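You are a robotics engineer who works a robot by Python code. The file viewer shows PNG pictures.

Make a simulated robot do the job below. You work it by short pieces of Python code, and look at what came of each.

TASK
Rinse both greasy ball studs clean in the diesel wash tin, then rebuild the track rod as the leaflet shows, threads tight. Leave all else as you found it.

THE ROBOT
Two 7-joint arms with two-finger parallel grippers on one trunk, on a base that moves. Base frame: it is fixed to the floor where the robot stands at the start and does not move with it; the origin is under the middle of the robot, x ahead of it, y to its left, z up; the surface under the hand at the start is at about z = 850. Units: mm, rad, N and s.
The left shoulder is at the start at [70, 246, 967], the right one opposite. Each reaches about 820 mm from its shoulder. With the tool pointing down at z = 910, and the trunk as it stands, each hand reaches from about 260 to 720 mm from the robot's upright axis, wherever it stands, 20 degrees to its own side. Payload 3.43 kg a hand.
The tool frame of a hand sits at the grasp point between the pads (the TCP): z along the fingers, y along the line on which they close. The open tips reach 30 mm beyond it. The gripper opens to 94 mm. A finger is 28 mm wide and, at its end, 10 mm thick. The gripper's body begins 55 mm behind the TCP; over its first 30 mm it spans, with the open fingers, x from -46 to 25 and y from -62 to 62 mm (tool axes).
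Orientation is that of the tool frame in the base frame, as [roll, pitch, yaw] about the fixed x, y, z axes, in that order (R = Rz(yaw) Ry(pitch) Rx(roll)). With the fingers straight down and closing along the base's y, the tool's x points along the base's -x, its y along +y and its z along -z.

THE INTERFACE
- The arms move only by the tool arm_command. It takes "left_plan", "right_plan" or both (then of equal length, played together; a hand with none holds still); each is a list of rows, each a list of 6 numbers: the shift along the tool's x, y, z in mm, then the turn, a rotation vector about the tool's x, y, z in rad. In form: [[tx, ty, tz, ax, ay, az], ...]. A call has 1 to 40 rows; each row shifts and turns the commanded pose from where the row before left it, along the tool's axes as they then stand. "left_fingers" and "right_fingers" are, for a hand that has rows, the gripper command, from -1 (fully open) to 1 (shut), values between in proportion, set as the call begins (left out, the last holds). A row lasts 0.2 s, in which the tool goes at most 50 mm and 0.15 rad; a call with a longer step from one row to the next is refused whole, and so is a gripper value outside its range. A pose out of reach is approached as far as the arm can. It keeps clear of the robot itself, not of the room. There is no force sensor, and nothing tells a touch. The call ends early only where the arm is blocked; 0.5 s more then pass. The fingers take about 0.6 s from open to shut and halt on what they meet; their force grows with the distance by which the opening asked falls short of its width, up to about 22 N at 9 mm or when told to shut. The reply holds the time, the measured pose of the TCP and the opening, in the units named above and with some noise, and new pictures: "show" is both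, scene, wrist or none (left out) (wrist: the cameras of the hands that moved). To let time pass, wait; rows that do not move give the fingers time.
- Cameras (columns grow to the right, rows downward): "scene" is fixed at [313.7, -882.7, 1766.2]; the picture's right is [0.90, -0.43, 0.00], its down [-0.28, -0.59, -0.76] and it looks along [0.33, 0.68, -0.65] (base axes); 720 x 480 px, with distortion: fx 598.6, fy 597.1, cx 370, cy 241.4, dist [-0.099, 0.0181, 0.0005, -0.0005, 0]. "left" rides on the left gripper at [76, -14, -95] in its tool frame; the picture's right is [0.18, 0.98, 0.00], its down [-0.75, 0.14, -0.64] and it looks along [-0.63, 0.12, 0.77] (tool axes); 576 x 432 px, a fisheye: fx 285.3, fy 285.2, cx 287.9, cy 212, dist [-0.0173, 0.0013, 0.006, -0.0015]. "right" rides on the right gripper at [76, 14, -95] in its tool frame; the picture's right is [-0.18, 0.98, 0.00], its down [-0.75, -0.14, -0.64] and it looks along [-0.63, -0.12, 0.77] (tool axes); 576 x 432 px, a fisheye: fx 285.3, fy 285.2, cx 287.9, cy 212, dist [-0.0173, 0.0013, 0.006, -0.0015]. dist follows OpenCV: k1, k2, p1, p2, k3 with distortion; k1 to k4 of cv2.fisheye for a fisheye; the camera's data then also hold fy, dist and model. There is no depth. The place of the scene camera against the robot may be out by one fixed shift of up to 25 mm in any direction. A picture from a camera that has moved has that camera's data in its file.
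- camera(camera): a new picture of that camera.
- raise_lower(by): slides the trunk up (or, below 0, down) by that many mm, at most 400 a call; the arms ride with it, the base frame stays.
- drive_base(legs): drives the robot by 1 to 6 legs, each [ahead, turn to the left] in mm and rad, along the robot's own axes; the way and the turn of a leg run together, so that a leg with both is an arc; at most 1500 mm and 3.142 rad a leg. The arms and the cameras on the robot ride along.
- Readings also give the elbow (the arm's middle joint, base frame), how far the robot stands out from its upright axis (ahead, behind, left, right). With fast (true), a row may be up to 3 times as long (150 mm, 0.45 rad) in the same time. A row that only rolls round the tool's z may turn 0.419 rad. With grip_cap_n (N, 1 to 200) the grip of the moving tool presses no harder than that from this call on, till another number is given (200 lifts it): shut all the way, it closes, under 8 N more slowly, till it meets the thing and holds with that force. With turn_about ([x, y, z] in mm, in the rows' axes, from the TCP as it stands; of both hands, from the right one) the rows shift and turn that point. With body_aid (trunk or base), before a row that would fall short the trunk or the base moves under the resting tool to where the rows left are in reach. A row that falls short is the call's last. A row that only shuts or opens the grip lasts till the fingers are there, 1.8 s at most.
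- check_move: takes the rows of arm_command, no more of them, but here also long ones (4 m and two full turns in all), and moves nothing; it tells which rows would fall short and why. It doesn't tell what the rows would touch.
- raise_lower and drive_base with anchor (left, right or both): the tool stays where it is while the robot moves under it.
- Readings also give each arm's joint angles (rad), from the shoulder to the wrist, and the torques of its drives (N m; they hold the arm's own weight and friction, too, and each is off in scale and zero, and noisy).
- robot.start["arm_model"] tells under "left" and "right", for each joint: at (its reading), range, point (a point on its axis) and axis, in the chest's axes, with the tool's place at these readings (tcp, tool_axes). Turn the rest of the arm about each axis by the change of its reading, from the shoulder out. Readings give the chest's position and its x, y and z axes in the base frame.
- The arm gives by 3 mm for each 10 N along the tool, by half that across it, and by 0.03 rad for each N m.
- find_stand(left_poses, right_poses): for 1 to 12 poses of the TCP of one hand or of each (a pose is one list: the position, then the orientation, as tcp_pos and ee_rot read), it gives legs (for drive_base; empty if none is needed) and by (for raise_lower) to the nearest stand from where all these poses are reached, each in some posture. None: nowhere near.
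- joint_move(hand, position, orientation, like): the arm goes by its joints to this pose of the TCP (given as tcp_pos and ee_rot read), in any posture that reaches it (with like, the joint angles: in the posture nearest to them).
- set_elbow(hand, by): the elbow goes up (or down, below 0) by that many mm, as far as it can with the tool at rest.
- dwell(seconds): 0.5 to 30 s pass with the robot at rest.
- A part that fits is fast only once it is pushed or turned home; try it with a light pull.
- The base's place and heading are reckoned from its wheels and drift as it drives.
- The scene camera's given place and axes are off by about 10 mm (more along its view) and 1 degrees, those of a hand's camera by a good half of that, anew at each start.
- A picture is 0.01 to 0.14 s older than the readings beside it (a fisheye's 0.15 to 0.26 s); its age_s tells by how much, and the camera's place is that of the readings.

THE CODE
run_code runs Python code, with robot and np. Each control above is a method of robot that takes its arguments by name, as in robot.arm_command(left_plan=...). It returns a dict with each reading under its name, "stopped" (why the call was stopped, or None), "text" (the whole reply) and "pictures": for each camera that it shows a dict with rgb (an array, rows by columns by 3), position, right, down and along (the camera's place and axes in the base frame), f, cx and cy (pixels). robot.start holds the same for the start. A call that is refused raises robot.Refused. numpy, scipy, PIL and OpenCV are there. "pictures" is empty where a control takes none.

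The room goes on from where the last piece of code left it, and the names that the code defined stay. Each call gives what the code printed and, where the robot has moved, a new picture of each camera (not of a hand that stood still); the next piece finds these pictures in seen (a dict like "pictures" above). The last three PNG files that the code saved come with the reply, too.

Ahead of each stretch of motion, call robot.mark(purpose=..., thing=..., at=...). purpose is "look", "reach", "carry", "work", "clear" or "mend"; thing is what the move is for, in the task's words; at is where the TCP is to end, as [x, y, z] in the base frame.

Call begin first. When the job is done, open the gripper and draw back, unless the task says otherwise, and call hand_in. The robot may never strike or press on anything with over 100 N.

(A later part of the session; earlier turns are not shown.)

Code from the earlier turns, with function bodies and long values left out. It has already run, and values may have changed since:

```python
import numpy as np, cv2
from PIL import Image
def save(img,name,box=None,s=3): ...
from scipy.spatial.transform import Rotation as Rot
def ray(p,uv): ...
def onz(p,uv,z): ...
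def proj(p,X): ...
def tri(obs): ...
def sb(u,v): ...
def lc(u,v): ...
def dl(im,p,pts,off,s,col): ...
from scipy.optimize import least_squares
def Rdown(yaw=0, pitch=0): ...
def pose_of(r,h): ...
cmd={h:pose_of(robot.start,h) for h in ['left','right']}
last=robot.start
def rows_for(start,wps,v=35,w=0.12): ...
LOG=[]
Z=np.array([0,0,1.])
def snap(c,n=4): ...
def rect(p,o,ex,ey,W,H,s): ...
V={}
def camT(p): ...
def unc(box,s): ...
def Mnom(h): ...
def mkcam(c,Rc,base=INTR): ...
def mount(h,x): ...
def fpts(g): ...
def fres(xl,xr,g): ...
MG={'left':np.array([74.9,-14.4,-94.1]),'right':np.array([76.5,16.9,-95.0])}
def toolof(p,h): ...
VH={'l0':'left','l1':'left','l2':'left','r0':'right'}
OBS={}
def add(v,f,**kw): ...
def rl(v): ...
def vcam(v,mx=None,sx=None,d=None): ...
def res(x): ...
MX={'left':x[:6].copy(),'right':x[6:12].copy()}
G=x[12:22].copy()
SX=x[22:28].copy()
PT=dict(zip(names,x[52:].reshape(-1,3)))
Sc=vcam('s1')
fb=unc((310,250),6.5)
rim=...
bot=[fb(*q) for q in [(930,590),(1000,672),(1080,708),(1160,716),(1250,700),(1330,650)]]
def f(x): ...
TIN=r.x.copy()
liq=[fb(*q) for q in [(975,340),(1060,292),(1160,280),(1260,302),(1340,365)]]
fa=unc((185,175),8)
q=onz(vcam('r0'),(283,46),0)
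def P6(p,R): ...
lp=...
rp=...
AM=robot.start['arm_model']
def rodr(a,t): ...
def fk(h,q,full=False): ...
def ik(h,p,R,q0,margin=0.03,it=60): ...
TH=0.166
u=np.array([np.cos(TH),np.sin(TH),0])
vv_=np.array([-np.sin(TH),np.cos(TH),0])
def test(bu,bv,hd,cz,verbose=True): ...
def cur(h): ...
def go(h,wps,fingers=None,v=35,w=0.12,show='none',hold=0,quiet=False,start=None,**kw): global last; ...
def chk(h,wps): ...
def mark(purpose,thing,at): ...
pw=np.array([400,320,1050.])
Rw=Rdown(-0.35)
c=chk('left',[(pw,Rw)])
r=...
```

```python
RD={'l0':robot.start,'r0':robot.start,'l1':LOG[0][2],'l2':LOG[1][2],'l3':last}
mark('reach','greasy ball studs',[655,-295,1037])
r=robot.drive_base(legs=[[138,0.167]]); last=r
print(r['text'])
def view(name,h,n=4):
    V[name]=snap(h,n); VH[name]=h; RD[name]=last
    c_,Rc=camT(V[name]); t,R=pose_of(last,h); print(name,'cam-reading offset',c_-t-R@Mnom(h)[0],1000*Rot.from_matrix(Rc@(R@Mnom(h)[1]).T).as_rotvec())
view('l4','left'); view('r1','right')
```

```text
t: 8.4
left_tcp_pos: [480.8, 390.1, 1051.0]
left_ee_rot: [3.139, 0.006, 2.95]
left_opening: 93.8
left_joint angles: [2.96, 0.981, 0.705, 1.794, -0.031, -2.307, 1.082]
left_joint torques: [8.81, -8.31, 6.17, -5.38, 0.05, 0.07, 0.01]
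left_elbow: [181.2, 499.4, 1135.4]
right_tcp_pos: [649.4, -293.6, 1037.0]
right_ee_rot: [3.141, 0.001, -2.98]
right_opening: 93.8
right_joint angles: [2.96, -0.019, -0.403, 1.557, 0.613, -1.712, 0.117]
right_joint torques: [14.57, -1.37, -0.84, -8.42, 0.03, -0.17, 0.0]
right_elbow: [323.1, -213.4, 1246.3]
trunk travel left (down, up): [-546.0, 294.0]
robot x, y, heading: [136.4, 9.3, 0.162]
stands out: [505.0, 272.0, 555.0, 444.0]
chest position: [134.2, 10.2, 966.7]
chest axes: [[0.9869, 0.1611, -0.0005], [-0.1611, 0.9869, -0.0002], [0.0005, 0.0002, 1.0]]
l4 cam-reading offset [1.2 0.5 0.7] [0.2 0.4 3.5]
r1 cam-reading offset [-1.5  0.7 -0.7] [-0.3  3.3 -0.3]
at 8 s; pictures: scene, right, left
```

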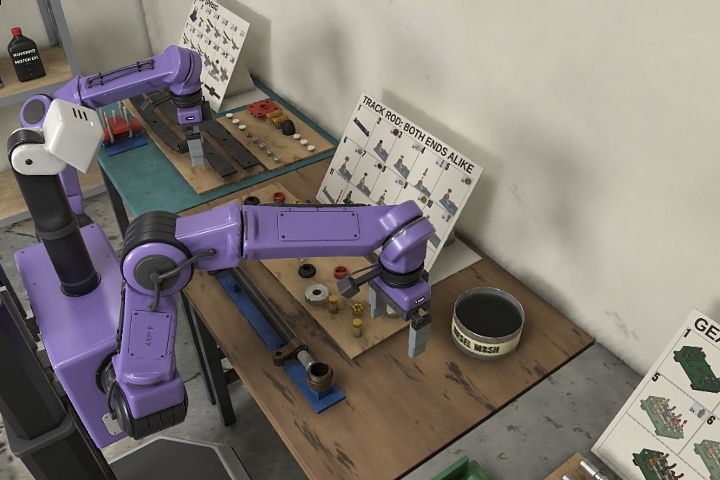

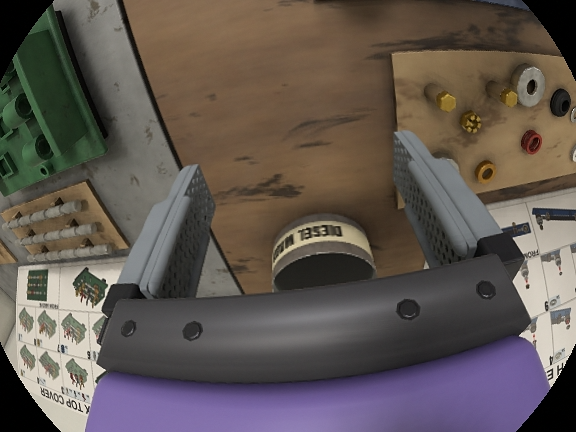

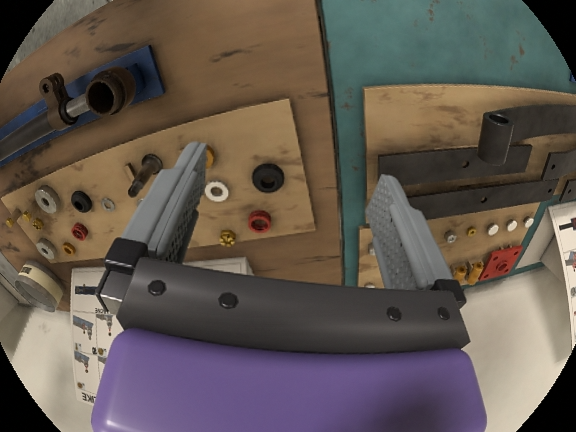

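```python
def fkw(r,h):
    p,R=fk(h,r[h+'_joint angles']); A=np.array(r['chest axes']).T
    return A@p+r['chest position'],A@R
MG={h:Mnom(h)[0] for h in MG}
for v in VH:
    h=VH[v]; a,Ra=pose_of(RD[v],h); b,Rb=fkw(RD[v],h); c,Rc=toolof(V[v],h)
    print(v,'fk-rd',b-a,1000*Rot.from_matrix(Rb@Ra.T).as_rotvec(),' cam-rd',c-a,1000*Rot.from_matrix(Rc@Ra.T).as_rotvec())
for h in ['left','right']:
    c,Rc=toolof(r['pictures'][h],h); print(h,'same reply',c-pose_of(r,h)[0])
V['s2']=snap('scene',6)
save(V['l4']['rgb'],'a.png',(0,40,330,290),4.5)
save(V['r1']['rgb'],'b.png',(376,30,576,220),6)
save(V['l3']['rgb'],'c.png',(90,100,390,290),5)
```

```text
l0 fk-rd [ 0.9  0.4 -0.1] [ 0.9 -3.1 -0.5]  cam-rd [ 1.3 -0.3 -0.7] [ 0.2 -0.6 -0.1]
l1 fk-rd [ 0.4  2.2 -0.8] [1.1 0.4 0.2]  cam-rd [ 1.1  0.6 -0.1] [ 1.2  2.5 -0.7]
l2 fk-rd [ 0.9 -0.2  0.6] [-1.  -2.5 -1.5]  cam-rd [ 1.5 -0.7 -0.3] [-1.5  0.5  0.1]
r0 fk-rd [-0.1  2.4 -0.1] [ 0.9 -0.6  0.4]  cam-rd [-0.2  3.1 -0.1] [1.3 0.3 0.5]
l3 fk-rd [0.5 0.8 0.3] [-1.5 -1.1 -0.8]  cam-rd [ 0.1 -0.6  1.3] [-3.4  1.8 -1.3]
l4 fk-rd [-0.3 -0.6  1.4] [-1.9 -2.3  2.7]  cam-rd [1.2 0.8 0.7] [0.2 0.4 3.5]
r1 fk-rd [-1.8  0.2  0.4] [ 0.2  1.7 -1.1]  cam-rd [-1.9  0.6 -1. ] [-0.3  3.3 -0.3]
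Traceback (most recent call last):
  File "code16", line 10, in <module>
    c,Rc=toolof(r['pictures'][h],h); print(h,'same reply',c-pose_of(r,h)[0])
                ~~~~~~~~~~~~~^^^
KeyError: 'left'
at 8 s; pictures: none, as the robot has not moved
```

```python
V['s2']=snap('scene',6)
save(V['l4']['rgb'],'a.png',(0,40,330,290),4.5)
save(V['r1']['rgb'],'b.png',(376,30,576,220),6)
save(V['s2']['rgb'],'c.png',(250,280,390,420),8)
```

```text
at 8 s; pictures: a.png, b.png, c.png
```

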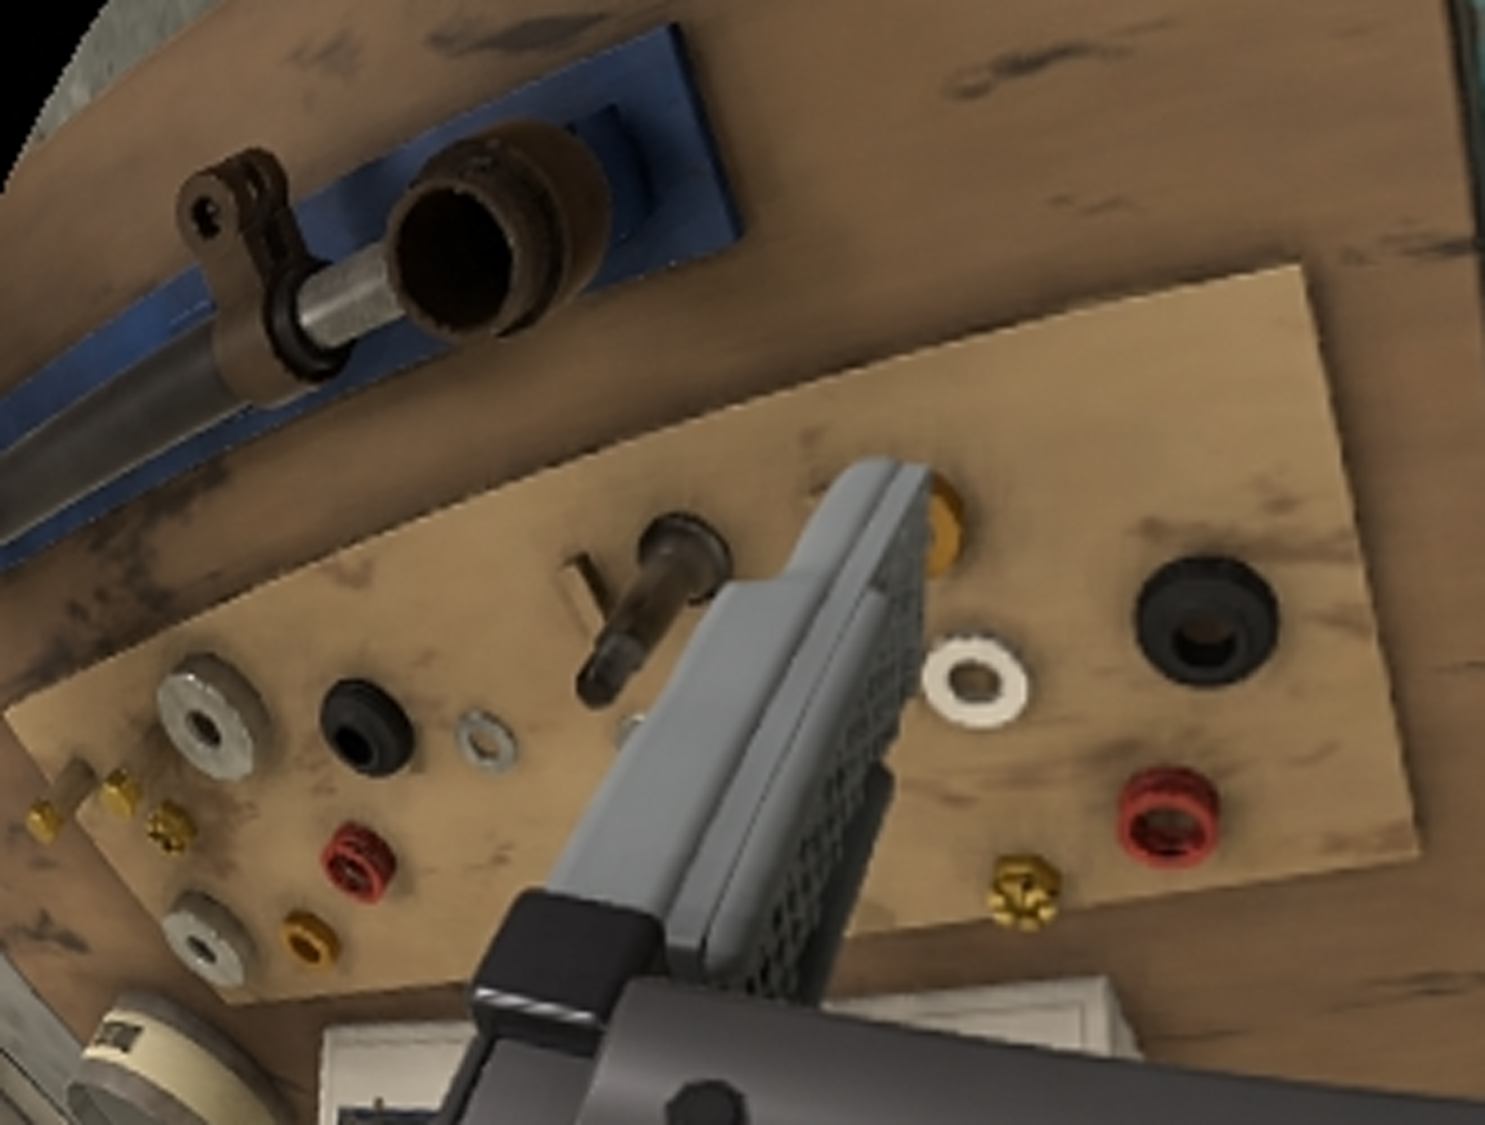

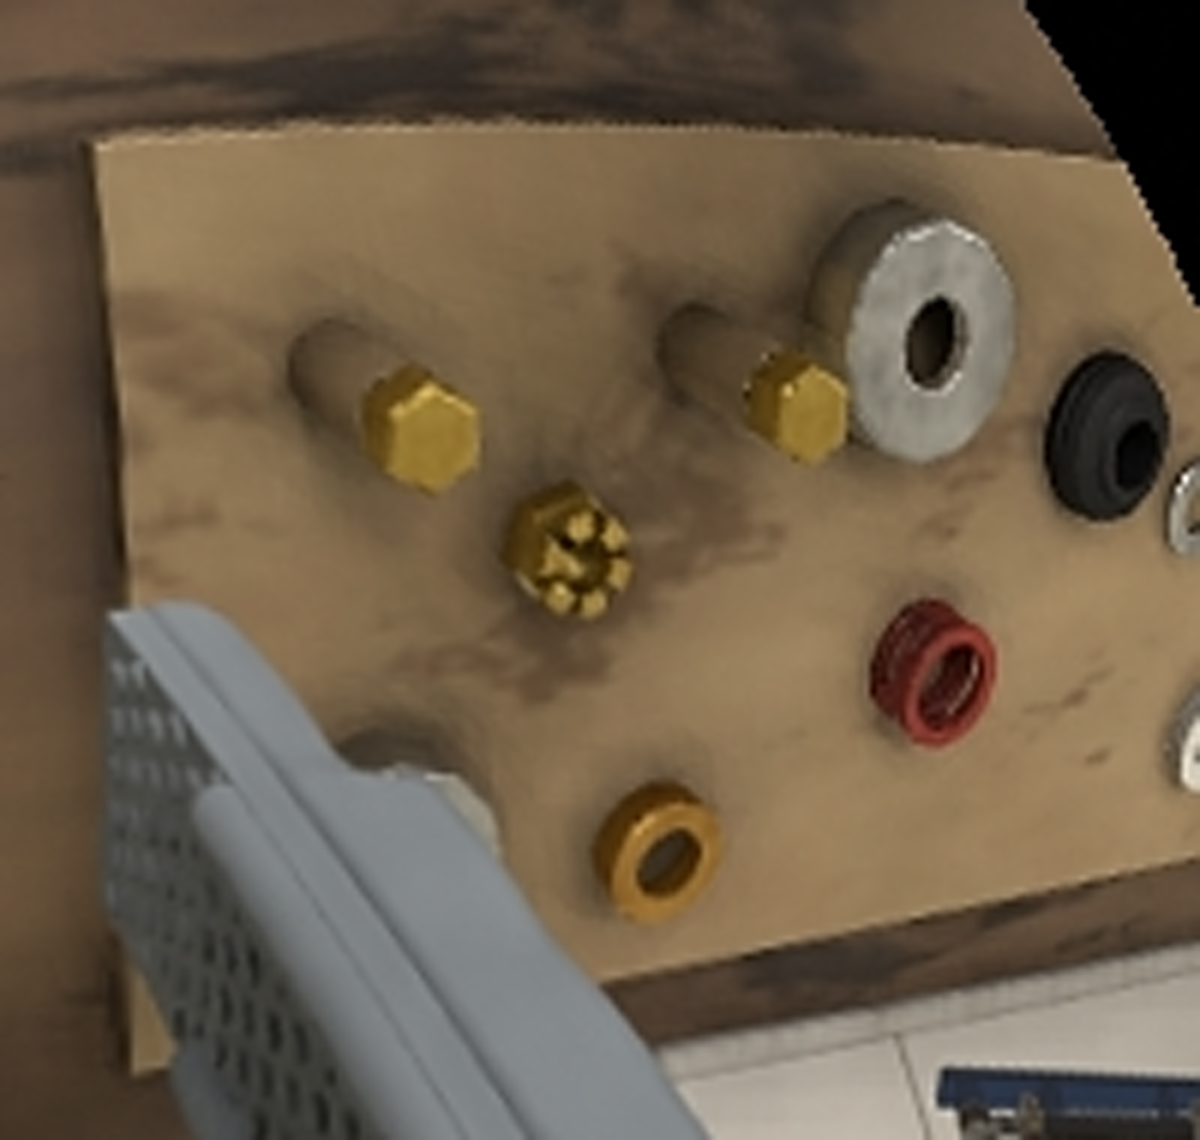

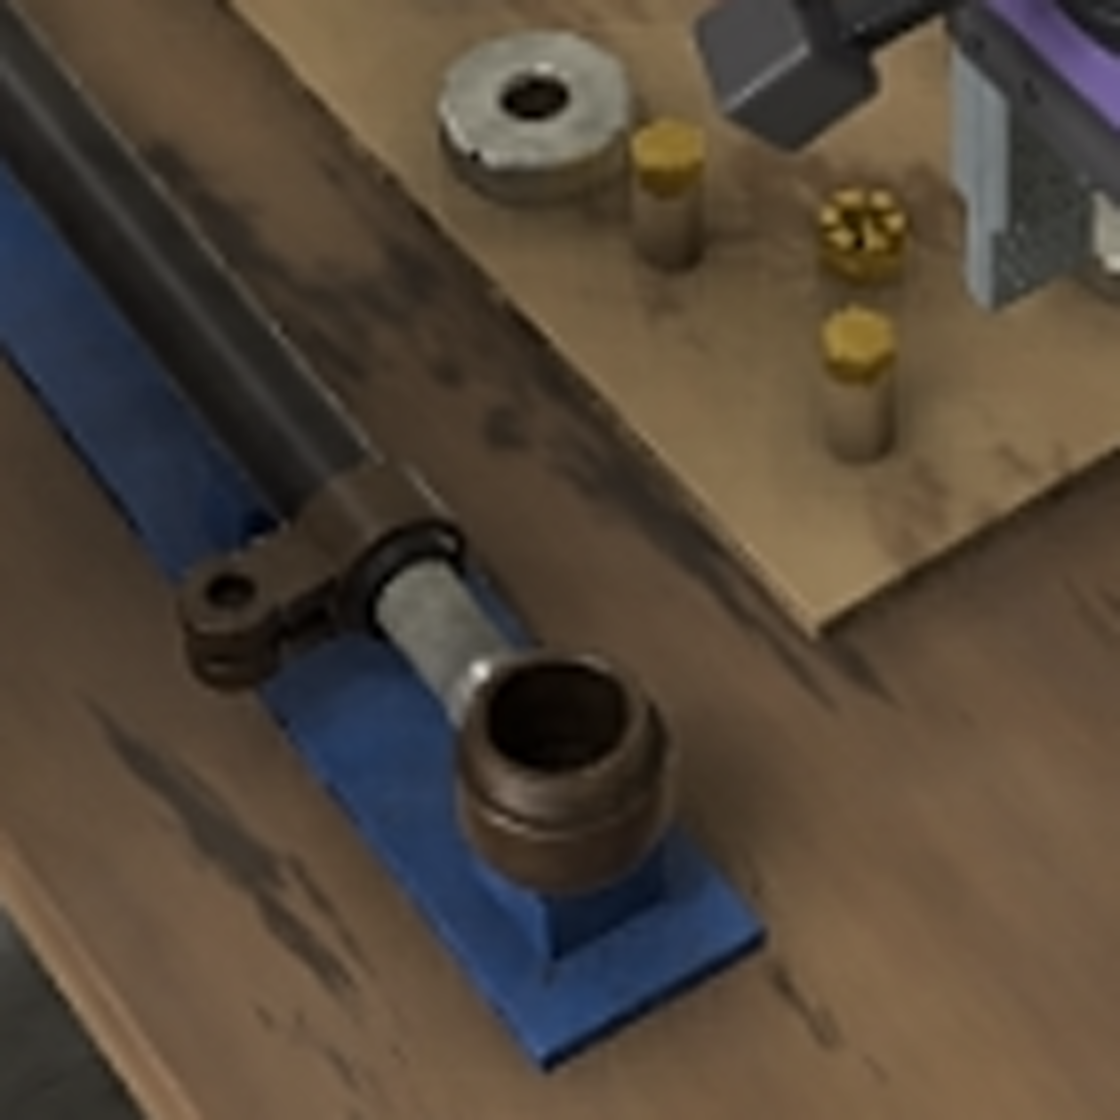

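```python
add('l4',unc((0,40),4.5),cFL=(1302,265),cBL=(1418,854),cFR=(3,713),cBR=(232,1004),bootL=(1205,645),redL=(1168,828),nutL=(1025,900),whiteL=(975,682),stud1=(593,690),washR=(486,741),bootR=(351,745),redR=(354,870),orR=(305,943),capL=(203,727),capR=(202,948),boltR=(40,823),boltL=(117,797),nutR=(165,834),sockL=(455,258),clampL=(205,214),pBL=(741,237),pFL=(673,23))
add('r1',unc((376,30),6),cFR=(93,144),cBR=(134,1074),boltR=(433,442),boltL=(812,418),nutR=(588,565),capL=(934,341),bootR=(1136,455),redR=(951,685),orR=(668,862))
add('s2',unc((250,280),8),capL=(536,97),boltL=(668,143),boltR=(858,333),nutR=(862,218),cFR=(817,632),clampR=(229,590),sockR=(555,717),pFR=(545,1060),pBR=(764,930))
add('r0',unc((370,60),6),pFR=(147,342),cFR=(580,750))
del OBS[('r0','cFR')]
add('s1',unc((185,175),8),pFL=(103,612))
FR={'l0':0,'l1':0,'l2':0,'l3':0,'r0':0}
def tool3(v):
    h=VH[v]; T=[pose_of(RD[v],h),fkw(RD[v],h),toolof(V[v],h)]
    return np.mean([t[0] for t in T],0),Rot.from_matrix([t[1] for t in T]).mean().as_matrix()
TP={}; DV={}; FX=np.zeros(3)
def vtool(v,d=None,fx=None):
    if v not in TP: TP[v]=tool3(v)
    t,R=TP[v]; d=DV.get(v,np.zeros(6)) if d is None else d
    if v in FR:
        fx=FX if fx is None else fx; Q=rodr(Z,fx[2]/1000); t=Q@t+[fx[0],fx[1],0]; R=Q@R
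    return t+d[:3],Rot.from_rotvec(d[3:]/1000).as_matrix()@R
def vcam(v,mx=None,sx=None,d=None,fx=None):
    p=V[v]
    if v not in VH:
        sx=SX if sx is None else sx
        c,Rc=camT(p); return mkcam(c+sx[:3],Rot.from_rotvec(sx[3:]/1000).as_matrix()@Rc,p)
    h=VH[v]; t,R=vtool(v,d,fx)
    c,Rc=mount(h,(mx or MX)[h]); return mkcam(t+R@c,R@Rc,p)
SAMEZ=[['cFL','cBL','cFR','cBR'],['sockL','sockR'],['clampL','clampR'],['stud1','stud2'],['bootL','bootR'],['redL','redR'],['orL','orR'],['capL','capR'],['whiteL','whiteR'],['washL','washR'],['nutL','nutR'],['boltL','boltR'],['pFL','pFR','pBL','pBR']]
def BA(verbose=True):
    global MX,G,SX,FX
    inz={k for g in SAMEZ for k in g}
    names=sorted({k for v,k in OBS}); names=[k for k in names if sum((v,k) in OBS for v in V)>=2 or k in inz]
    def init(k):
        if k in PT: return PT[k]
        ob=[(vcam(v),OBS[(v,k)]) for v in V if (v,k) in OBS]
        return tri(ob)[0] if len(ob)>1 else onz(*ob[0],860)
    X0=np.array([init(k) for k in names]); hv=[v for v in VH if any((v,k) in OBS for k in names)]
    idx={v:[i for i,k in enumerate(names) if (v,k) in OBS] for v in V}; idx={v:i for v,i in idx.items() if i}
    UV={v:np.array([OBS[(v,names[i])] for i in ks]) for v,ks in idx.items()}
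    n0=31+6*len(hv)
    def res(x,rep=False):
        mx={'left':x[:6],'right':x[6:12]}; g=x[12:22]; sx=x[22:28]; fx=x[28:31]; ds=x[31:n0].reshape(-1,6); X=x[n0:].reshape(-1,3)
        out=[fres(x[:6],x[6:12],g),sx/15,fx/6,(ds/[.7,.7,.7,1.5,1.5,1.5]).ravel()]
        for v,ks in idx.items():
            e=proj(vcam(v,mx,sx,ds[hv.index(v)] if v in VH else None,fx),X[ks])-UV[v]
            out.append((e/0.4).ravel())
            if rep: print(v,'rms %.2f'%np.sqrt((e**2).mean()),[(names[i],np.round(q,1).tolist()) for i,q in zip(ks,e) if np.abs(q).max()>1],ds[hv.index(v)] if v in VH else '')
        for g_ in SAMEZ:
            zc=np.array([X[names.index(k)][2] for k in g_ if k in names]); out.append((zc-zc.mean())/.2)
        return np.concatenate(out)
    r=least_squares(res,np.r_[MX['left'],MX['right'],G,SX,FX,np.concatenate([DV.get(v,np.zeros(6)) for v in hv]),X0.ravel()],loss='soft_l1',max_nfev=25)
    x=r.x; MX={'left':x[:6].copy(),'right':x[6:12].copy()}; G=x[12:22].copy(); SX=x[22:28].copy(); FX=x[28:31].copy()
    for v,d in zip(hv,x[31:n0].reshape(-1,6)): DV[v]=d.copy()
    PT.update(dict(zip(names,x[n0:].reshape(-1,3).copy())))
    if verbose:
        res(x,True); print(MX,G,SX,FX)
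        print({k:np.round(PT[k],1).tolist() for k in names if k[0]!='g'})
BA()
Sc=vcam('s1'); print(least_squares(lambda x:np.r_[np.linalg.norm(onz(Sc,rim,x[2])[:,:2]-x[:2],axis=1)-x[3],np.linalg.norm(onz(Sc,bot,849)[:,:2]-x[:2],axis=1)-x[3]],TIN).x)
```

```text
l1 rms 0.12 [] [-0.7  0.1 -0.3  0.7  1.  -1.7]
l2 rms 0.09 [] [-0.4  0.1 -0.3 -0.1  0.1  0.4]
r0 rms 0.29 [] [ 0.4 -0.7  0.2 -0.  -0.6 -0.4]
s1 rms 0.21 [] 
l0 rms 0.30 [('bootR', [-0.3, 1.0])] [ 0.6  0.3 -0.  -0.7 -0.1 -0.5]
l4 rms 0.22 [] [ 0.5  3.2 -0.1  1.2 -0.6  1.4]
r1 rms 0.30 [] [ 0.2 -0.1  0.   0.1 -0.2 -0.1]
s2 rms 0.45 [('cFR', [0.3, -1.1])] 
{'left': array([ 5.6, -3.4, -2.5,  2.2, -1.3, -5.7]), 'right': array([-4. , -7. ,  7.8, -7. , -5.4,  0.8])} [ 13.6  25.5 -63.5  37.7  20.6  25.   45.  -55.3 -73.2  28.8] [ -3.1  12.7   4.7   4.4 -12.   -7.9] [-1.6 -0.4 -0.3]
{'boltL': [628.3, -70.1, 892.6], 'boltR': [644.8, -149.7, 892.6], 'bootL': [590.4, 367.1, 869.5], 'bootR': [620.7, 64.0, 869.5], 'cBL': [681.2, 430.5, 854.2], 'cBR': [803.3, -158.0, 854.1], 'cFL': [490.9, 392.3, 854.1], 'cFR': [611.0, -198.5, 854.1], 'capL': [612.5, -16.9, 869.9], 'capR': [742.1, -120.3, 869.9], 'clampL': [427.5, 126.1, 904.2], 'clampR': [476.8, -168.1, 904.1], 'lfL': [752.8, 331.9, 845.8], 'lfR': [819.1, -94.8, 852.3], 'nutL': [690.2, 303.6, 867.1], 'nutR': [672.1, -93.4, 867.2], 'orL': [556.2, 288.4, 864.9], 'orR': [737.9, -43.5, 864.9], 'pBL': [475.4, 253.6, 852.0], 'pBR': [562.8, -272.4, 852.0], 'pFL': [417.5, 244.0, 852.0], 'pFR': [504.1, -282.9, 852.0], 'redL': [657.5, 353.0, 868.2], 'redR': [685.8, 24.5, 868.2], 'sockL': [452.0, 213.9, 916.8], 'sockR': [526.4, -240.6, 916.8], 'stud1': [565.2, 217.2, 919.6], 'stud2': [692.8, 228.4, 919.6], 'washL': [633.7, 184.0, 857.1], 'washR': [631.2, 115.9, 857.1], 'whiteL': [607.5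, 300.2, 861.4], 'whiteR': [690.5, 160.9, 861.4]}
[ 880.3 -257.4  916.4   68.1]
at 8 s; pictures: none, as the robot has not moved
```

```python
TIN=np.array([880.3,-257.4,916.4,68.1]); BZ=854.1
def fo(mm): return float(np.clip(1-mm/46.9,-1,1))
TILT=np.radians(25)
Rs=Rdown(0.78,TILT)
top=np.r_[PT['stud2'][:2],921]
pg=top-Rs@np.array([-4,0,12.]); ph=pg+Z*45
Rt=Rdown(-0.05,TILT)
pt=np.r_[TIN[:2],921]-Rt@np.array([-4,0,12.])
c=chk('right',[(ph,Rs),(pg,Rs),(pg+Z*75,Rs),(pt+Z*80,Rt),(pt,Rt)]); print(c,pg,pt)
if 'every row' in c:
    mark('reach','greasy ball stud',pg)
    r=go('right',[(ph,Rs)],fingers=fo(50),v=40)
    view('r2','right')
def ov(v,pts=None,box=None,s=4,name='a.png',curves=(),gamma=1,cam=None):
    p=cam or vcam(v); box=box or (0,0,p['rgb'].shape[1],p['rgb'].shape[0])
    im=cv2.resize(p['rgb'][box[1]:box[3],box[0]:box[2]],None,fx=s,fy=s,interpolation=cv2.INTER_CUBIC)
    if gamma!=1: im=(255*(im/255.)**gamma).astype(np.uint8)
    off=np.array(box[:2])
    for k,X in (pts or {}).items():
        q=(proj(p,X)-off+.5)*s-.5
        if np.all(np.abs(q)<5000):
            cv2.drawMarker(im,tuple(int(round(a)) for a in q),(0,255,0),cv2.MARKER_CROSS,10,1); cv2.putText(im,k,(int(q[0])+8,int(q[1])-8),0,.45,(0,255,255),1,cv2.LINE_AA)
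    for c in curves:
        for q in (proj(p,c)-off+.5)*s-.5: cv2.circle(im,(int(round(q[0]*8)),int(round(q[1]*8))),8,(0,255,0),-1,cv2.LINE_AA,3)
    if name: Image.fromarray(im).save(name)
    return im
ov('r2',{k:X for k,X in PT.items() if k[0]!='g'},(100,0,500,290),3.8,gamma=.8)
```

```text
right hand would fall short: row 2, 3, 4, 5, 6, 7, 8, 9, 10 (row 2: the arm would meet the robot's body; short by 28.0 mm and 0.035 rad; another posture of the arm reaches the last pose; with body_aid the robot looks for a place from which the rows are in reach) [686.6 222.2 930.2] [ 871.6 -257.   930.2]
Traceback (most recent call last):
  File "code19", line 28, in <module>
    ov('r2',{k:X for k,X in PT.items() if k[0]!='g'},(100,0,500,290),3.8,gamma=.8)
    ~~^^^^^^^^^^^^^^^^^^^^^^^^^^^^^^^^^^^^^^^^^^^^^^^^^^^^^^^^^^^^^^^^^^^^^^^^^^^^
  File "code19", line 16, in ov
    p=cam or vcam(v); box=box or (0,0,p['rgb'].shape[1],p['rgb'].shape[0])
             ~~~~^^^
  File "code18", line 20, in vcam
    p=V[v]
      ~^^^
KeyError: 'r2'
at 8 s; pictures: scene
```

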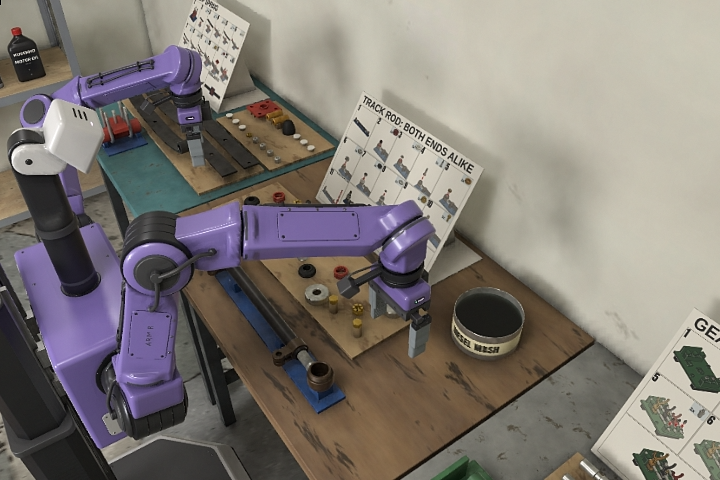

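```python
def fs(**kw): 
    r=robot.find_stand(**kw); return r['legs'],r['by']
def PP(k,z,yaw=TH,t=0): return P6(np.r_[PT[k][:2],z],Rdown(yaw,t))
tin0=P6([TIN[0]-10,TIN[1],1005],Rdown(0)); tin1=P6([TIN[0]-10,TIN[1],925],Rdown(0))
print('stud2 tilt',fs(right_poses=[P6(pg,Rs),P6(ph,Rs)]))
print('stud2 vert',fs(right_poses=[PP('stud2',935,.7),PP('stud2',990,.7)]))
print('stud1 vert',fs(right_poses=[PP('stud1',935,.7),PP('stud1',990,.7)]))
print('whiteR',fs(right_poses=[PP('whiteR',885,.7),PP('whiteR',930,.7)]))
print('washR',fs(right_poses=[PP('washR',885,.5),PP('washR',930,.5)]))
print('rinse',fs(right_poses=[PP('stud2',935,.7),PP('stud2',990,.7),PP('stud1',935,.7),tin0,tin1]))
print('right end',fs(right_poses=[PP('whiteR',885,.7),PP('washR',885,.5),PP('sockR',945),PP('sockR',1030),PP('clampR',935),PP('clampR',980),PP('capR',885)]))
print('left end',fs(left_poses=[PP('redL',885),PP('nutL',885),PP('sockL',945),PP('sockL',1030),PP('clampL',935),PP('clampL',980),PP('capL',885,-.4),PP('boltL',915,-.4),PP('boltL',960,-.4)]))
print('all by right',fs(right_poses=[PP('redL',885,.6),PP('nutL',885,.6),PP('bootL',885,.6),PP('sockL',945),PP('sockL',1030),PP('clampL',935),PP('clampL',980),PP('sockR',945),PP('sockR',1030),PP('clampR',935),PP('capR',885)]))
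```

```text
stud2 tilt ([[0.0, 0.785], [106.1, 0.0], [0.0, -0.785]], 0.0)
stud2 vert ([[0.0, 0.785], [106.1, 0.0], [0.0, -0.524]], 100.0)
stud1 vert ([[0.0, 0.785], [106.1, 0.0], [0.0, -0.785]], 0.0)
whiteR ([[0.0, 0.785], [106.1, 0.0], [0.0, -0.785]], 100.0)
washR ([[75.0, 0.0]], 0.0)
rinse ([[225.0, 0.0]], 200.0)
right end ([[0.0, -1.571], [-150.0, 0.0], [0.0, 1.833]], 0.0)
left end ([[0.0, -0.262]], 0.0)
all by right ([[0.0, 1.047]], -100.0)
at 8 s; pictures: scene
```

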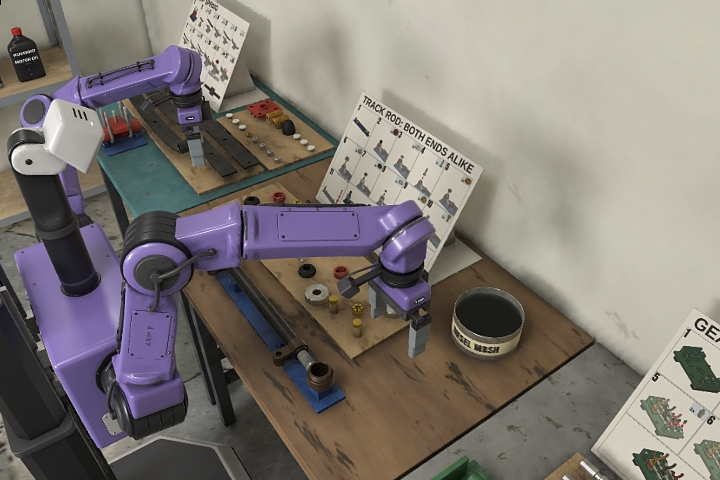

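```python
def virt(stand,dz=0):
    bu,bv,hd=stand; B=u*bu+vv_*bv; x,y,th=last['robot x, y, heading']
    Q=rodr(Z,th-(TH+hd))
    return lambda p,R:(Q@(np.array(p)-B)+[x,y,-dz],Q@R)
def shoulder(stand):
    bu,bv,hd=stand; return u*bu+vv_*bv+rodr(Z,TH+hd)@np.array([68,-246,967.])
def chkv(stand,wps,dz=0):
    f=virt(stand,dz); rows,end=rows_for(cur('right'),[f(*w) for w in wps],250,.8)
    return robot.check_move(right_plan=rows[:40])['text'][:260]
def W(k,z,yaw=TH,t=0): return (np.r_[PT[k][:2],z],Rdown(yaw,t))
for st in [(10,-13,.85),(20,30,.8),(30,80,.65)]:
    sh=shoulder(st); print('==',st,sh@u,sh@vv_,{k:round(np.linalg.norm(PT[k][:2]-sh[:2])) for k in ['redL','nutL','clampL','clampR','sockR','capR']},round(np.linalg.norm(TIN[:2]-sh[:2])))
    az=np.arctan2(*(TIN[:2]-sh[:2])[::-1]); tn=TIN[:2]-15*np.array([np.cos(az),np.sin(az)])
    print(chkv(st,[W('stud2',990,.5),W('stud2',935,.5),W('stud2',1000,.5),(np.r_[tn,1000],Rdown(az,.5)),(np.r_[tn,915],Rdown(az,.5))]))
    print(chkv(st,[W('redL',950,.7),W('redL',885,.7),W('redL',970,.7),W('sockL',1030,.5),W('sockL',945,.5),W('nutL',950,.6),W('nutL',885,.6),W('clampL',990,.3),W('clampL',935,.3)]))
    print(chkv(st,[W('capR',950,0),W('capR',885,0),W('sockR',1030,-.3),W('sockR',945,-.3),W('boltR',960,0),W('clampR',990,-.3),W('clampR',935,-.3)]))
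```

```text
== (10, -13, 0.85) 239.6938335846908 -124.2687863381657 {'redL': 592, 'nutL': 581, 'clampL': 270, 'clampR': 236, 'sockR': 312, 'capR': 487} 647
every row is in reach
right hand would fall short: row 5, 6, 11, 12 (row 5: the arm would meet the robot's body; short by 44.0 mm and 0.035 rad; another posture of the arm reaches the last pose; with body_aid the robot looks for a place from which the rows are in reach)
right hand would fall short: row 8, 9 (row 8: the arm would meet the robot's body; short by 31.0 mm and 0.052 rad; the last pose is in reach with the trunk moved by -50.0 mm; with body_aid the robot looks for a place from which the rows are in reach)
== (20, 30, 0.8) 243.84565459688986 -92.60963631823513 {'redL': 570, 'nutL': 561, 'clampL': 247, 'clampR': 250, 'sockR': 330, 'capR': 491} 658
every row is in reach
right hand would fall short: row 5, 6, 7, 11, 12 (row 5: the arm would meet the robot's body; short by 68.0 mm and 0.052 rad; another posture of the arm reaches the last pose; with body_aid the robot looks for a place from which the rows are in reach)
every row is in reach
== (30, 80, 0.65) 233.0095541124015 -74.68393885301705 {'redL': 569, 'nutL': 562, 'clampL': 246, 'clampR': 270, 'sockR': 351, 'capR': 507} 676
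every row is in reach
right hand would fall short: row 5, 6, 7, 11, 12 (row 5: the arm would meet the robot's body; short by 81.0 mm and 0.07 rad; another posture of the arm reaches the last pose; with body_aid the robot looks for a place from which the rows are in reach)
every row is in reach
at 8 s; pictures: scene
```

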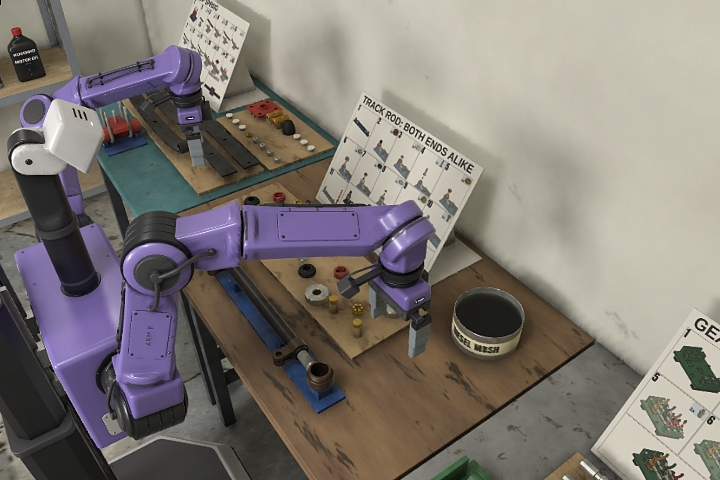

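```python
def chkm(stand,wps,dz=0):
    f=virt(stand,dz); x,y,th=last['robot x, y, heading']; Q=rodr(Z,th); Mi=Q@np.diag([1,-1,1.])@Q.T; o=np.array([x,y,0])
    w=[f(*q) for q in wps]; w=[(Mi@(p-o)+o,Mi@R@np.diag([1,-1,1.])) for p,R in w]
    rows,end=rows_for(cur('left'),w,250,.8)
    return robot.check_move(left_plan=rows[:40])['text'][:260]
for st in [(10,-13,.85),(0,-13,.9),(20,30,.8)]:
    sh=shoulder(st); print('==',st)
    az=np.arctan2(*(TIN[:2]-sh[:2])[::-1]); tn=TIN[:2]-15*np.array([np.cos(az),np.sin(az)])
    print(chkm(st,[W('stud2',990,.5),W('stud2',935,.5),W('stud2',1000,.5),(np.r_[tn,1000],Rdown(az,.5)),(np.r_[tn,915],Rdown(az,.5))]))
    print(chkm(st,[W('redL',950,.7),W('redL',885,.7),W('redL',970,.7),W('sockL',1030,.5),W('sockL',945,.5),W('nutL',950,.6),W('nutL',885,.6),W('clampL',990,.3),W('clampL',935,.3)]))
    print(chkm(st,[W('capR',950,0),W('capR',885,0),W('sockR',1030,-.3),W('sockR',945,-.3),W('boltR',960,0),W('clampR',990,-.3),W('clampR',935,-.3)]))
    print(chkm(st,[W('sockL',1030,.5),W('sockL',945,.5),W('clampL',990,.3),W('clampL',935,.3),W('sockR',1030,-.3),W('sockR',945,-.3),W('clampR',990,-.3),W('clampR',935,-.3)]))
```

```text
== (10, -13, 0.85)
every row is in reach
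every row is in reach
left hand would fall short: row 1, 2, 3, 4, 5, 6, 7, 8, 9 (row 1: joint 1, 6 at its end (1 is at the shoulder); short by 93.0 mm and 0.332 rad; the last pose is in reach with the trunk moved by -50.0 mm; with body_aid the robot looks for a place from which the
left hand would fall short: row 6, 7, 8, 9, 10 (row 6: joint 6, 7 at its end (1 is at the shoulder); short by 124.0 mm and 0.192 rad; the last pose is in reach with the trunk moved by -50.0 mm; with body_aid the robot looks for a place from which the rows are 
== (0, -13, 0.9)
every row is in reach
every row is in reach
left hand would fall short: row 1, 2, 3, 4, 5, 6, 7, 8, 9 (row 1: joint 1, 6 at its end (1 is at the shoulder); short by 114.0 mm and 0.384 rad; another posture of the arm reaches the last pose; with body_aid the robot looks for a place from which the rows are
left hand would fall short: row 7, 8, 9, 10 (row 7: joint 2, 6 at its end (1 is at the shoulder); short by 95.0 mm and 0.14 rad; another posture of the arm reaches the last pose; with body_aid the robot looks for a place from which the rows are in reach)
== (20, 30, 0.8)
every row is in reach
every row is in reach
left hand would fall short: row 1, 2, 3, 4, 5, 6, 7, 8, 9 (row 1: joint 1, 6 at its end (1 is at the shoulder); short by 98.0 mm and 0.314 rad; another posture of the arm reaches the last pose; with body_aid the robot looks for a place from which the rows are 
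left hand would fall short: row 6, 7, 8, 9, 10 (row 6: joint 6 at its end (1 is at the shoulder); short by 140.0 mm and 0.227 rad; another posture of the arm reaches the last pose; with body_aid the robot looks for a place from which the rows are in reach)
at 8 s; pictures: scene
```

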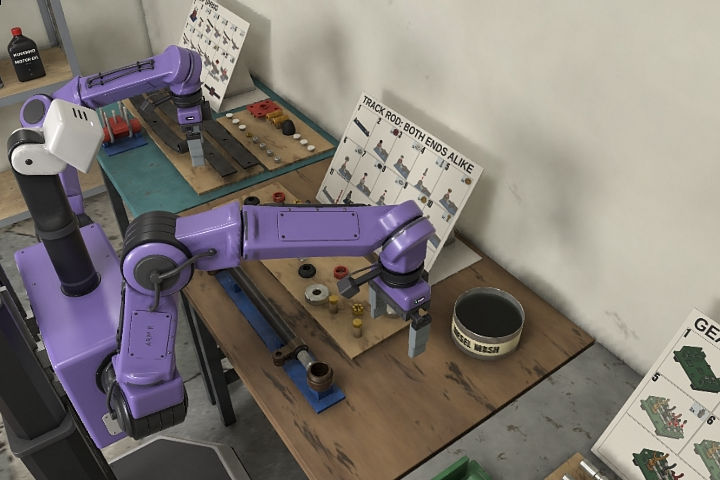

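```python
mark('reach','greasy ball stud',[528,291,1037])
r=robot.drive_base(legs=[[-122,0.0],[0,0.89]]); last=r
print(r['text'])
view('r2','right'); 
ov('r2',{k:X for k,X in PT.items() if k[0]!='g'},(0,0,576,300),2.7,gamma=.8);
```

```text
t: 12.2
left_tcp_pos: [-53.6, 500.3, 1051.2]
left_ee_rot: [3.138, 0.007, -2.46]
left_opening: 93.8
left_joint angles: [2.96, 0.981, 0.703, 1.796, -0.033, -2.306, 1.08]
left_joint torques: [8.45, -8.84, 6.19, -5.2, -0.06, 0.03, 0.04]
left_elbow: [-328.4, 340.5, 1137.3]
right_tcp_pos: [578.6, 190.6, 1038.1]
right_ee_rot: [3.14, 0.0, -2.107]
right_opening: 93.8
right_joint angles: [2.96, -0.019, -0.401, 1.555, 0.613, -1.714, 0.117]
right_joint torques: [14.9, -1.23, -0.78, -8.35, 0.03, -0.08, -0.01]
right_elbow: [307.6, -8.2, 1248.6]
trunk travel left (down, up): [-546.0, 294.0]
robot x, y, heading: [13.9, -8.6, 1.04]
stands out: [504.0, 272.0, 555.0, 444.0]
chest position: [15.7, -6.6, 967.3]
chest axes: [[0.5111, 0.8595, 0.0002], [-0.8595, 0.5111, -0.0001], [-0.0002, -0.0001, 1.0]]
r2 cam-reading offset [-1.   0.5 -0.5] [-2.1 -0.5 -1.3]
at 12 s; pictures: scene, right, left, a.png
```

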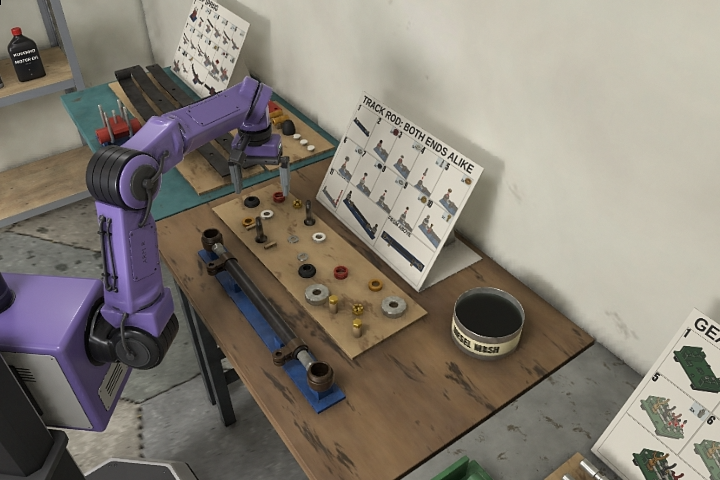

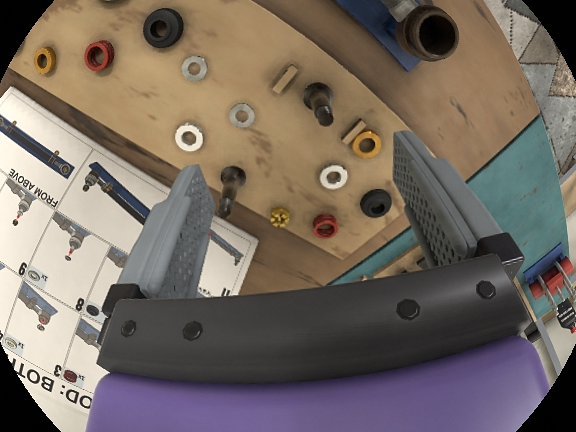

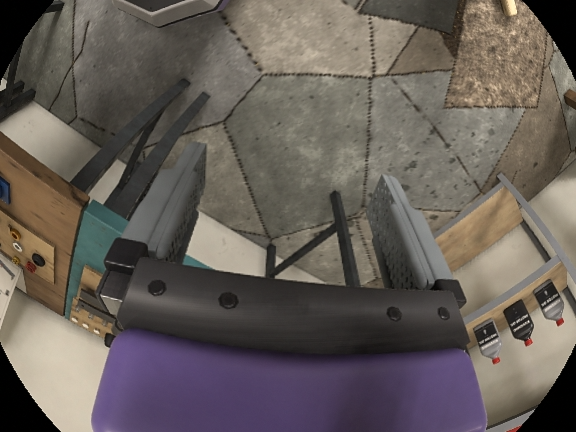

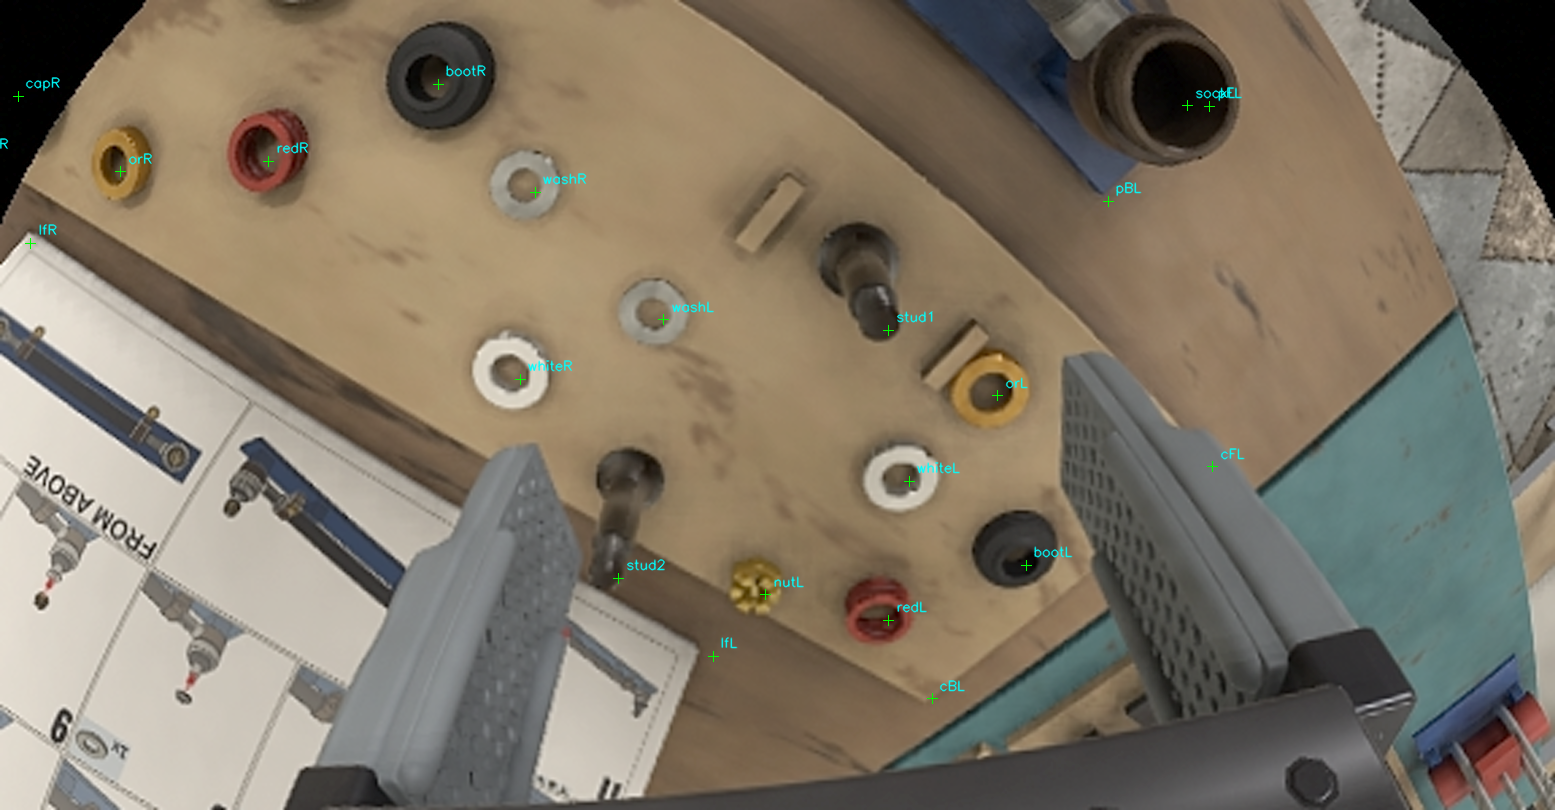

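```python
from scipy.ndimage import map_coordinates, gaussian_filter1d
def circ(c,r,n=48,a0=0,a1=2*np.pi,ax=None):
    t=np.linspace(a0,a1,n,endpoint=(a1-a0<6.28)); d=np.c_[np.cos(t),np.sin(t),0*t]
    if ax is not None: d=d@ax.T
    return np.array(c)+r*d
def edges(p,c,r,d=2.0,n=60,a0=0,a1=2*np.pi,sign=0,ch=None):
    t=np.linspace(a0,a1,n,endpoint=False); D=np.c_[np.cos(t),np.sin(t),0*t]
    s=np.arange(-d-1,d+1.01,.1); X=np.array(c)+(r+s)[None,:,None]*D[:,None,:]
    uv=proj(p,X.reshape(-1,3)); im=p['rgb'].astype(float)
    pr=np.stack([map_coordinates(im[...,k],[uv[:,1],uv[:,0]],order=3,mode='nearest') for k in range(3)],-1).reshape(n,len(s),3)
    g=gaussian_filter1d(pr,2.5,axis=1,order=1)
    if ch is not None: m=g@np.array(ch,float)*(sign or 1)
    elif sign: m=g.sum(-1)*sign
    else: m=np.linalg.norm(g,axis=-1)
    m[:,:10]=-1e9; m[:,-10:]=-1e9
    i=m.argmax(1); ok=(i>10)&(i<len(s)-11); st=m[np.arange(n),i]
    ok&=st>0.25*np.median(st)
    return uv.reshape(n,len(s),2)[np.arange(n),i][ok]
def fitc(p,c,r,d=2.0,fixr=False,it=3,**kw):
    c=np.array(c,float)
    for k in range(it):
        E=edges(p,c,r,d if k==0 else min(d,1.2),**kw); Q=onz(p,E,c[2])[:,:2]
        f=(lambda x:np.linalg.norm(Q-x[:2],axis=1)-(r if fixr else x[2]))
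        s=least_squares(f,[c[0],c[1],r],loss='cauchy',f_scale=.25); c[:2]=s.x[:2]
        if not fixr: r=s.x[2]
    return c,r,np.median(np.abs(s.fun)),E
def top_view(p,c,W=30,s=8,gamma=.7,yaw=0):
    ex=-rodr(Z,yaw)[:,1]; ey=-rodr(Z,yaw)[:,0]
    im=rect(p,np.array(c)-W*ex-W*ey,ex,ey,2*W,2*W,s); return (255*(im/255.)**gamma).astype(np.uint8)
# frames
FR.update(l4=1,r1=1); FXS={0:FX.copy(),1:np.zeros(3)}
def vtool(v,d=None,fx=None):
    if v not in TP: TP[v]=tool3(v)
    t,R=TP[v]; d=DV.get(v,np.zeros(6)) if d is None else d
    if v in FR:
        f=(FXS if fx is None else fx)[FR[v]]; Q=rodr(Z,f[2]/1000); t=Q@t+[f[0],f[1],0]; R=Q@R
    return t+d[:3],Rot.from_rotvec(d[3:]/1000).as_matrix()@R
def BA(verbose=True,only=None):
    global MX,G,SX
    inz={k for g in SAMEZ for k in g}
    names=sorted({k for v,k in OBS}); names=[k for k in names if sum((v,k) in OBS for v in V)>=2 or k in inz]
    def init(k):
        if k in PT: return PT[k]
        ob=[(vcam(v),OBS[(v,k)]) for v in V if (v,k) in OBS]
        return tri(ob)[0] if len(ob)>1 else onz(*ob[0],860)
    X0=np.array([init(k) for k in names]); hv=[v for v in VH if any((v,k) in OBS for k in names)]
    idx={v:[i for i,k in enumerate(names) if (v,k) in OBS] for v in V}; idx={v:i for v,i in idx.items() if i}
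    UV={v:np.array([OBS[(v,names[i])] for i in ks]) for v,ks in idx.items()}
    fk_=sorted(FXS); n1=28+3*len(fk_); n0=n1+6*len(hv)
    def res(x,rep=False):
        mx={'left':x[:6],'right':x[6:12]}; g=x[12:22]; sx=x[22:28]; fx=dict(zip(fk_,x[28:n1].reshape(-1,3))); ds=x[n1:n0].reshape(-1,6); X=x[n0:].reshape(-1,3)
        out=[fres(x[:6],x[6:12],g),sx/15,x[28:n1]/12,(ds/[.7,.7,.7,1.5,1.5,1.5]).ravel()]
        for v,ks in idx.items():
            e=proj(vcam(v,mx,sx,ds[hv.index(v)] if v in VH else None,fx),X[ks])-UV[v]
            out.append((e/0.4).ravel())
            if rep: print(v,'rms %.2f'%np.sqrt((e**2).mean()),[(names[i],np.round(q,1).tolist()) for i,q in zip(ks,e) if np.abs(q).max()>1],ds[hv.index(v)] if v in VH else '')
        for g_ in SAMEZ:
            zc=np.array([X[names.index(k)][2] for k in g_ if k in names]); out.append((zc-zc.mean())/.2)
        return np.concatenate(out)
    r=least_squares(res,np.r_[MX['left'],MX['right'],G,SX,np.concatenate([FXS[k] for k in fk_]),np.concatenate([DV.get(v,np.zeros(6)) for v in hv]),X0.ravel()],loss='soft_l1',max_nfev=20)
    x=r.x; MX={'left':x[:6].copy(),'right':x[6:12].copy()}; G=x[12:22].copy(); SX=x[22:28].copy(); FXS.update(dict(zip(fk_,x[28:n1].reshape(-1,3).copy())))
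    for v,d in zip(hv,x[n1:n0].reshape(-1,6)): DV[v]=d.copy()
    PT.update(dict(zip(names,x[n0:].reshape(-1,3).copy())))
    if verbose:
        res(x,True); print(MX,G,SX,FXS)
        print({k:np.round(PT[k],1).tolist() for k in names if k[0]!='g'})
add('r2',unc((0,0),2.7),bootR=(429,77),redR=(262,155),orR=(115,163),washR=(523,185),washL=(653,312),whiteR=(509,372),whiteL=(900,479),orL=(989,391),bootL=(1016,562),redL=(877,615),nutL=(755,593),cBL=(924,700),pBL=(1101,195),sockL=(1179,93),stud1=(880,322),stud2=(608,574))
BA()
p=vcam('r2')
ims=[top_view(p,PT[k],30,6,yaw=1.04+np.pi) for k in ['sockL','bootR','redR','orL','whiteR','washR','nutL','stud1']]
Image.fromarray(np.vstack([np.hstack(ims[:4]),np.hstack(ims[4:])])).save('a.png')
for k,r_ in [('sockL',15),('sockL',19),('redR',13.5),('redR',9.5),('orL',13.5),('orL',8),('whiteR',13.5),('whiteR',6.5),('whiteL',13.5),('washR',12),('washR',6.5),('washL',12),('washL',6.5),('bootR',7.5)]:
    c,rr,e,E=fitc(p,PT[k],r_); print(k,c,'r %.2f e %.2f'%(rr,e),len(E))
```

```text
l1 rms 0.12 [] [-0.7  0.2 -0.4  0.7  1.  -1.6]
l2 rms 0.09 [] [-0.1 -0.1  0.  -0.3 -0.1  0.4]
r0 rms 0.30 [] [ 0.8 -0.3  0.7  0.5 -1.3 -0.7]
s1 rms 0.21 [] 
l0 rms 0.33 [('bootR', [-0.3, 1.0])] [ 0.   0.2 -0.1 -0.8 -0.2 -0.3]
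l4 rms 0.25 [] [ 0.2  0.1  0.1  1.5 -0.4  0.9]
r1 rms 0.32 [] [-0.2 -0.1 -0.   0.1 -0.1 -0.1]
s2 rms 0.44 [('cFR', [0.4, -1.2])] 
r2 rms 0.31 [] [ 0.  -0.  -0.2 -0.6  0.5  0.3]
{'left': array([ 5.5, -3.5, -3.7,  2.3, -0.6, -5.7]), 'right': array([-4.2, -7.1,  6.5, -7.8, -1.7, -0.4])} [ 13.7  25.1 -64.4  37.9  20.8  24.6  45.3 -56.2 -74.2  27.9] [ -8.2  14.    2.2   4.4 -13.7 -12.6] {0: array([-1.4, -1.8, -4.6]), 1: array([ 0.8, -0.8, -3.4])}
{'boltL': [627.0, -74.1, 894.8], 'boltR': [643.2, -153.4, 894.8], 'bootL': [591.3, 360.8, 871.7], 'bootR': [620.0, 59.5, 871.7], 'cBL': [682.1, 424.3, 856.7], 'cBR': [800.6, -162.2, 856.6], 'cFL': [492.2, 386.6, 856.6], 'cFR': [609.4, -201.8, 856.5], 'capL': [611.5, -21.0, 872.2], 'capR': [740.0, -124.4, 872.2], 'clampL': [428.0, 121.9, 906.4], 'clampR': [475.6, -171.3, 906.4], 'lfL': [753.3, 326.7, 847.1], 'lfR': [817.2, -98.6, 854.0], 'nutL': [690.4, 297.8, 869.4], 'nutR': [670.4, -97.4, 869.5], 'orL': [556.8, 283.1, 867.1], 'orR': [736.0, -48.0, 867.1], 'pBL': [476.1, 248.5, 854.6], 'pBR': [560.7, -275.3, 854.6], 'pFL': [418.5, 239.2, 854.6], 'pFR': [502.2, -285.8, 854.6], 'redL': [658.3, 346.4, 870.1], 'redR': [684.8, 20.2, 870.2], 'sockL': [452.6, 208.8, 919.3], 'sockR': [524.6, -244.0, 919.2], 'stud1': [565.1, 212.4, 921.7], 'stud2': [692.4, 223.4, 921.6], 'washL': [633.1, 178.5, 859.8], 'washR': [630.7, 110.8, 859.8], 'whiteL': [607.9, 294.6, 864.1], 'whiteR': [689.5, 155.0, 864.1]}
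sockL [451.9 209.2 919.3] r 16.09 e 0.10 60
sockL [451.4 209.7 919.3] r 19.33 e 0.10 57
redR [683.9  20.5 870.2] r 13.68 e 0.25 48
redR [684.5  20.7 870.2] r 9.44 e 0.35 47
orL [556.3 284.  867.1] r 15.13 e 0.26 57
orL [556.6 284.1 867.1] r 8.82 e 0.10 60
whiteR [689.8 155.4 864.1] r 15.45 e 0.11 60
whiteR [689.6 155.4 864.1] r 8.13 e 0.15 60
whiteL [608.  295.3 864.1] r 15.35 e 0.22 60
washR [630.9 110.8 859.8] r 12.48 e 0.11 54
washR [630.9 110.8 859.8] r 6.47 e 0.10 60
washL [633.3 178.5 859.8] r 12.50 e 0.22 58
washL [633.5 178.8 859.8] r 6.47 e 0.21 60
bootR [620.7  59.3 871.7] r 8.49 e 0.10 57
at 12 s; pictures: a.png
```

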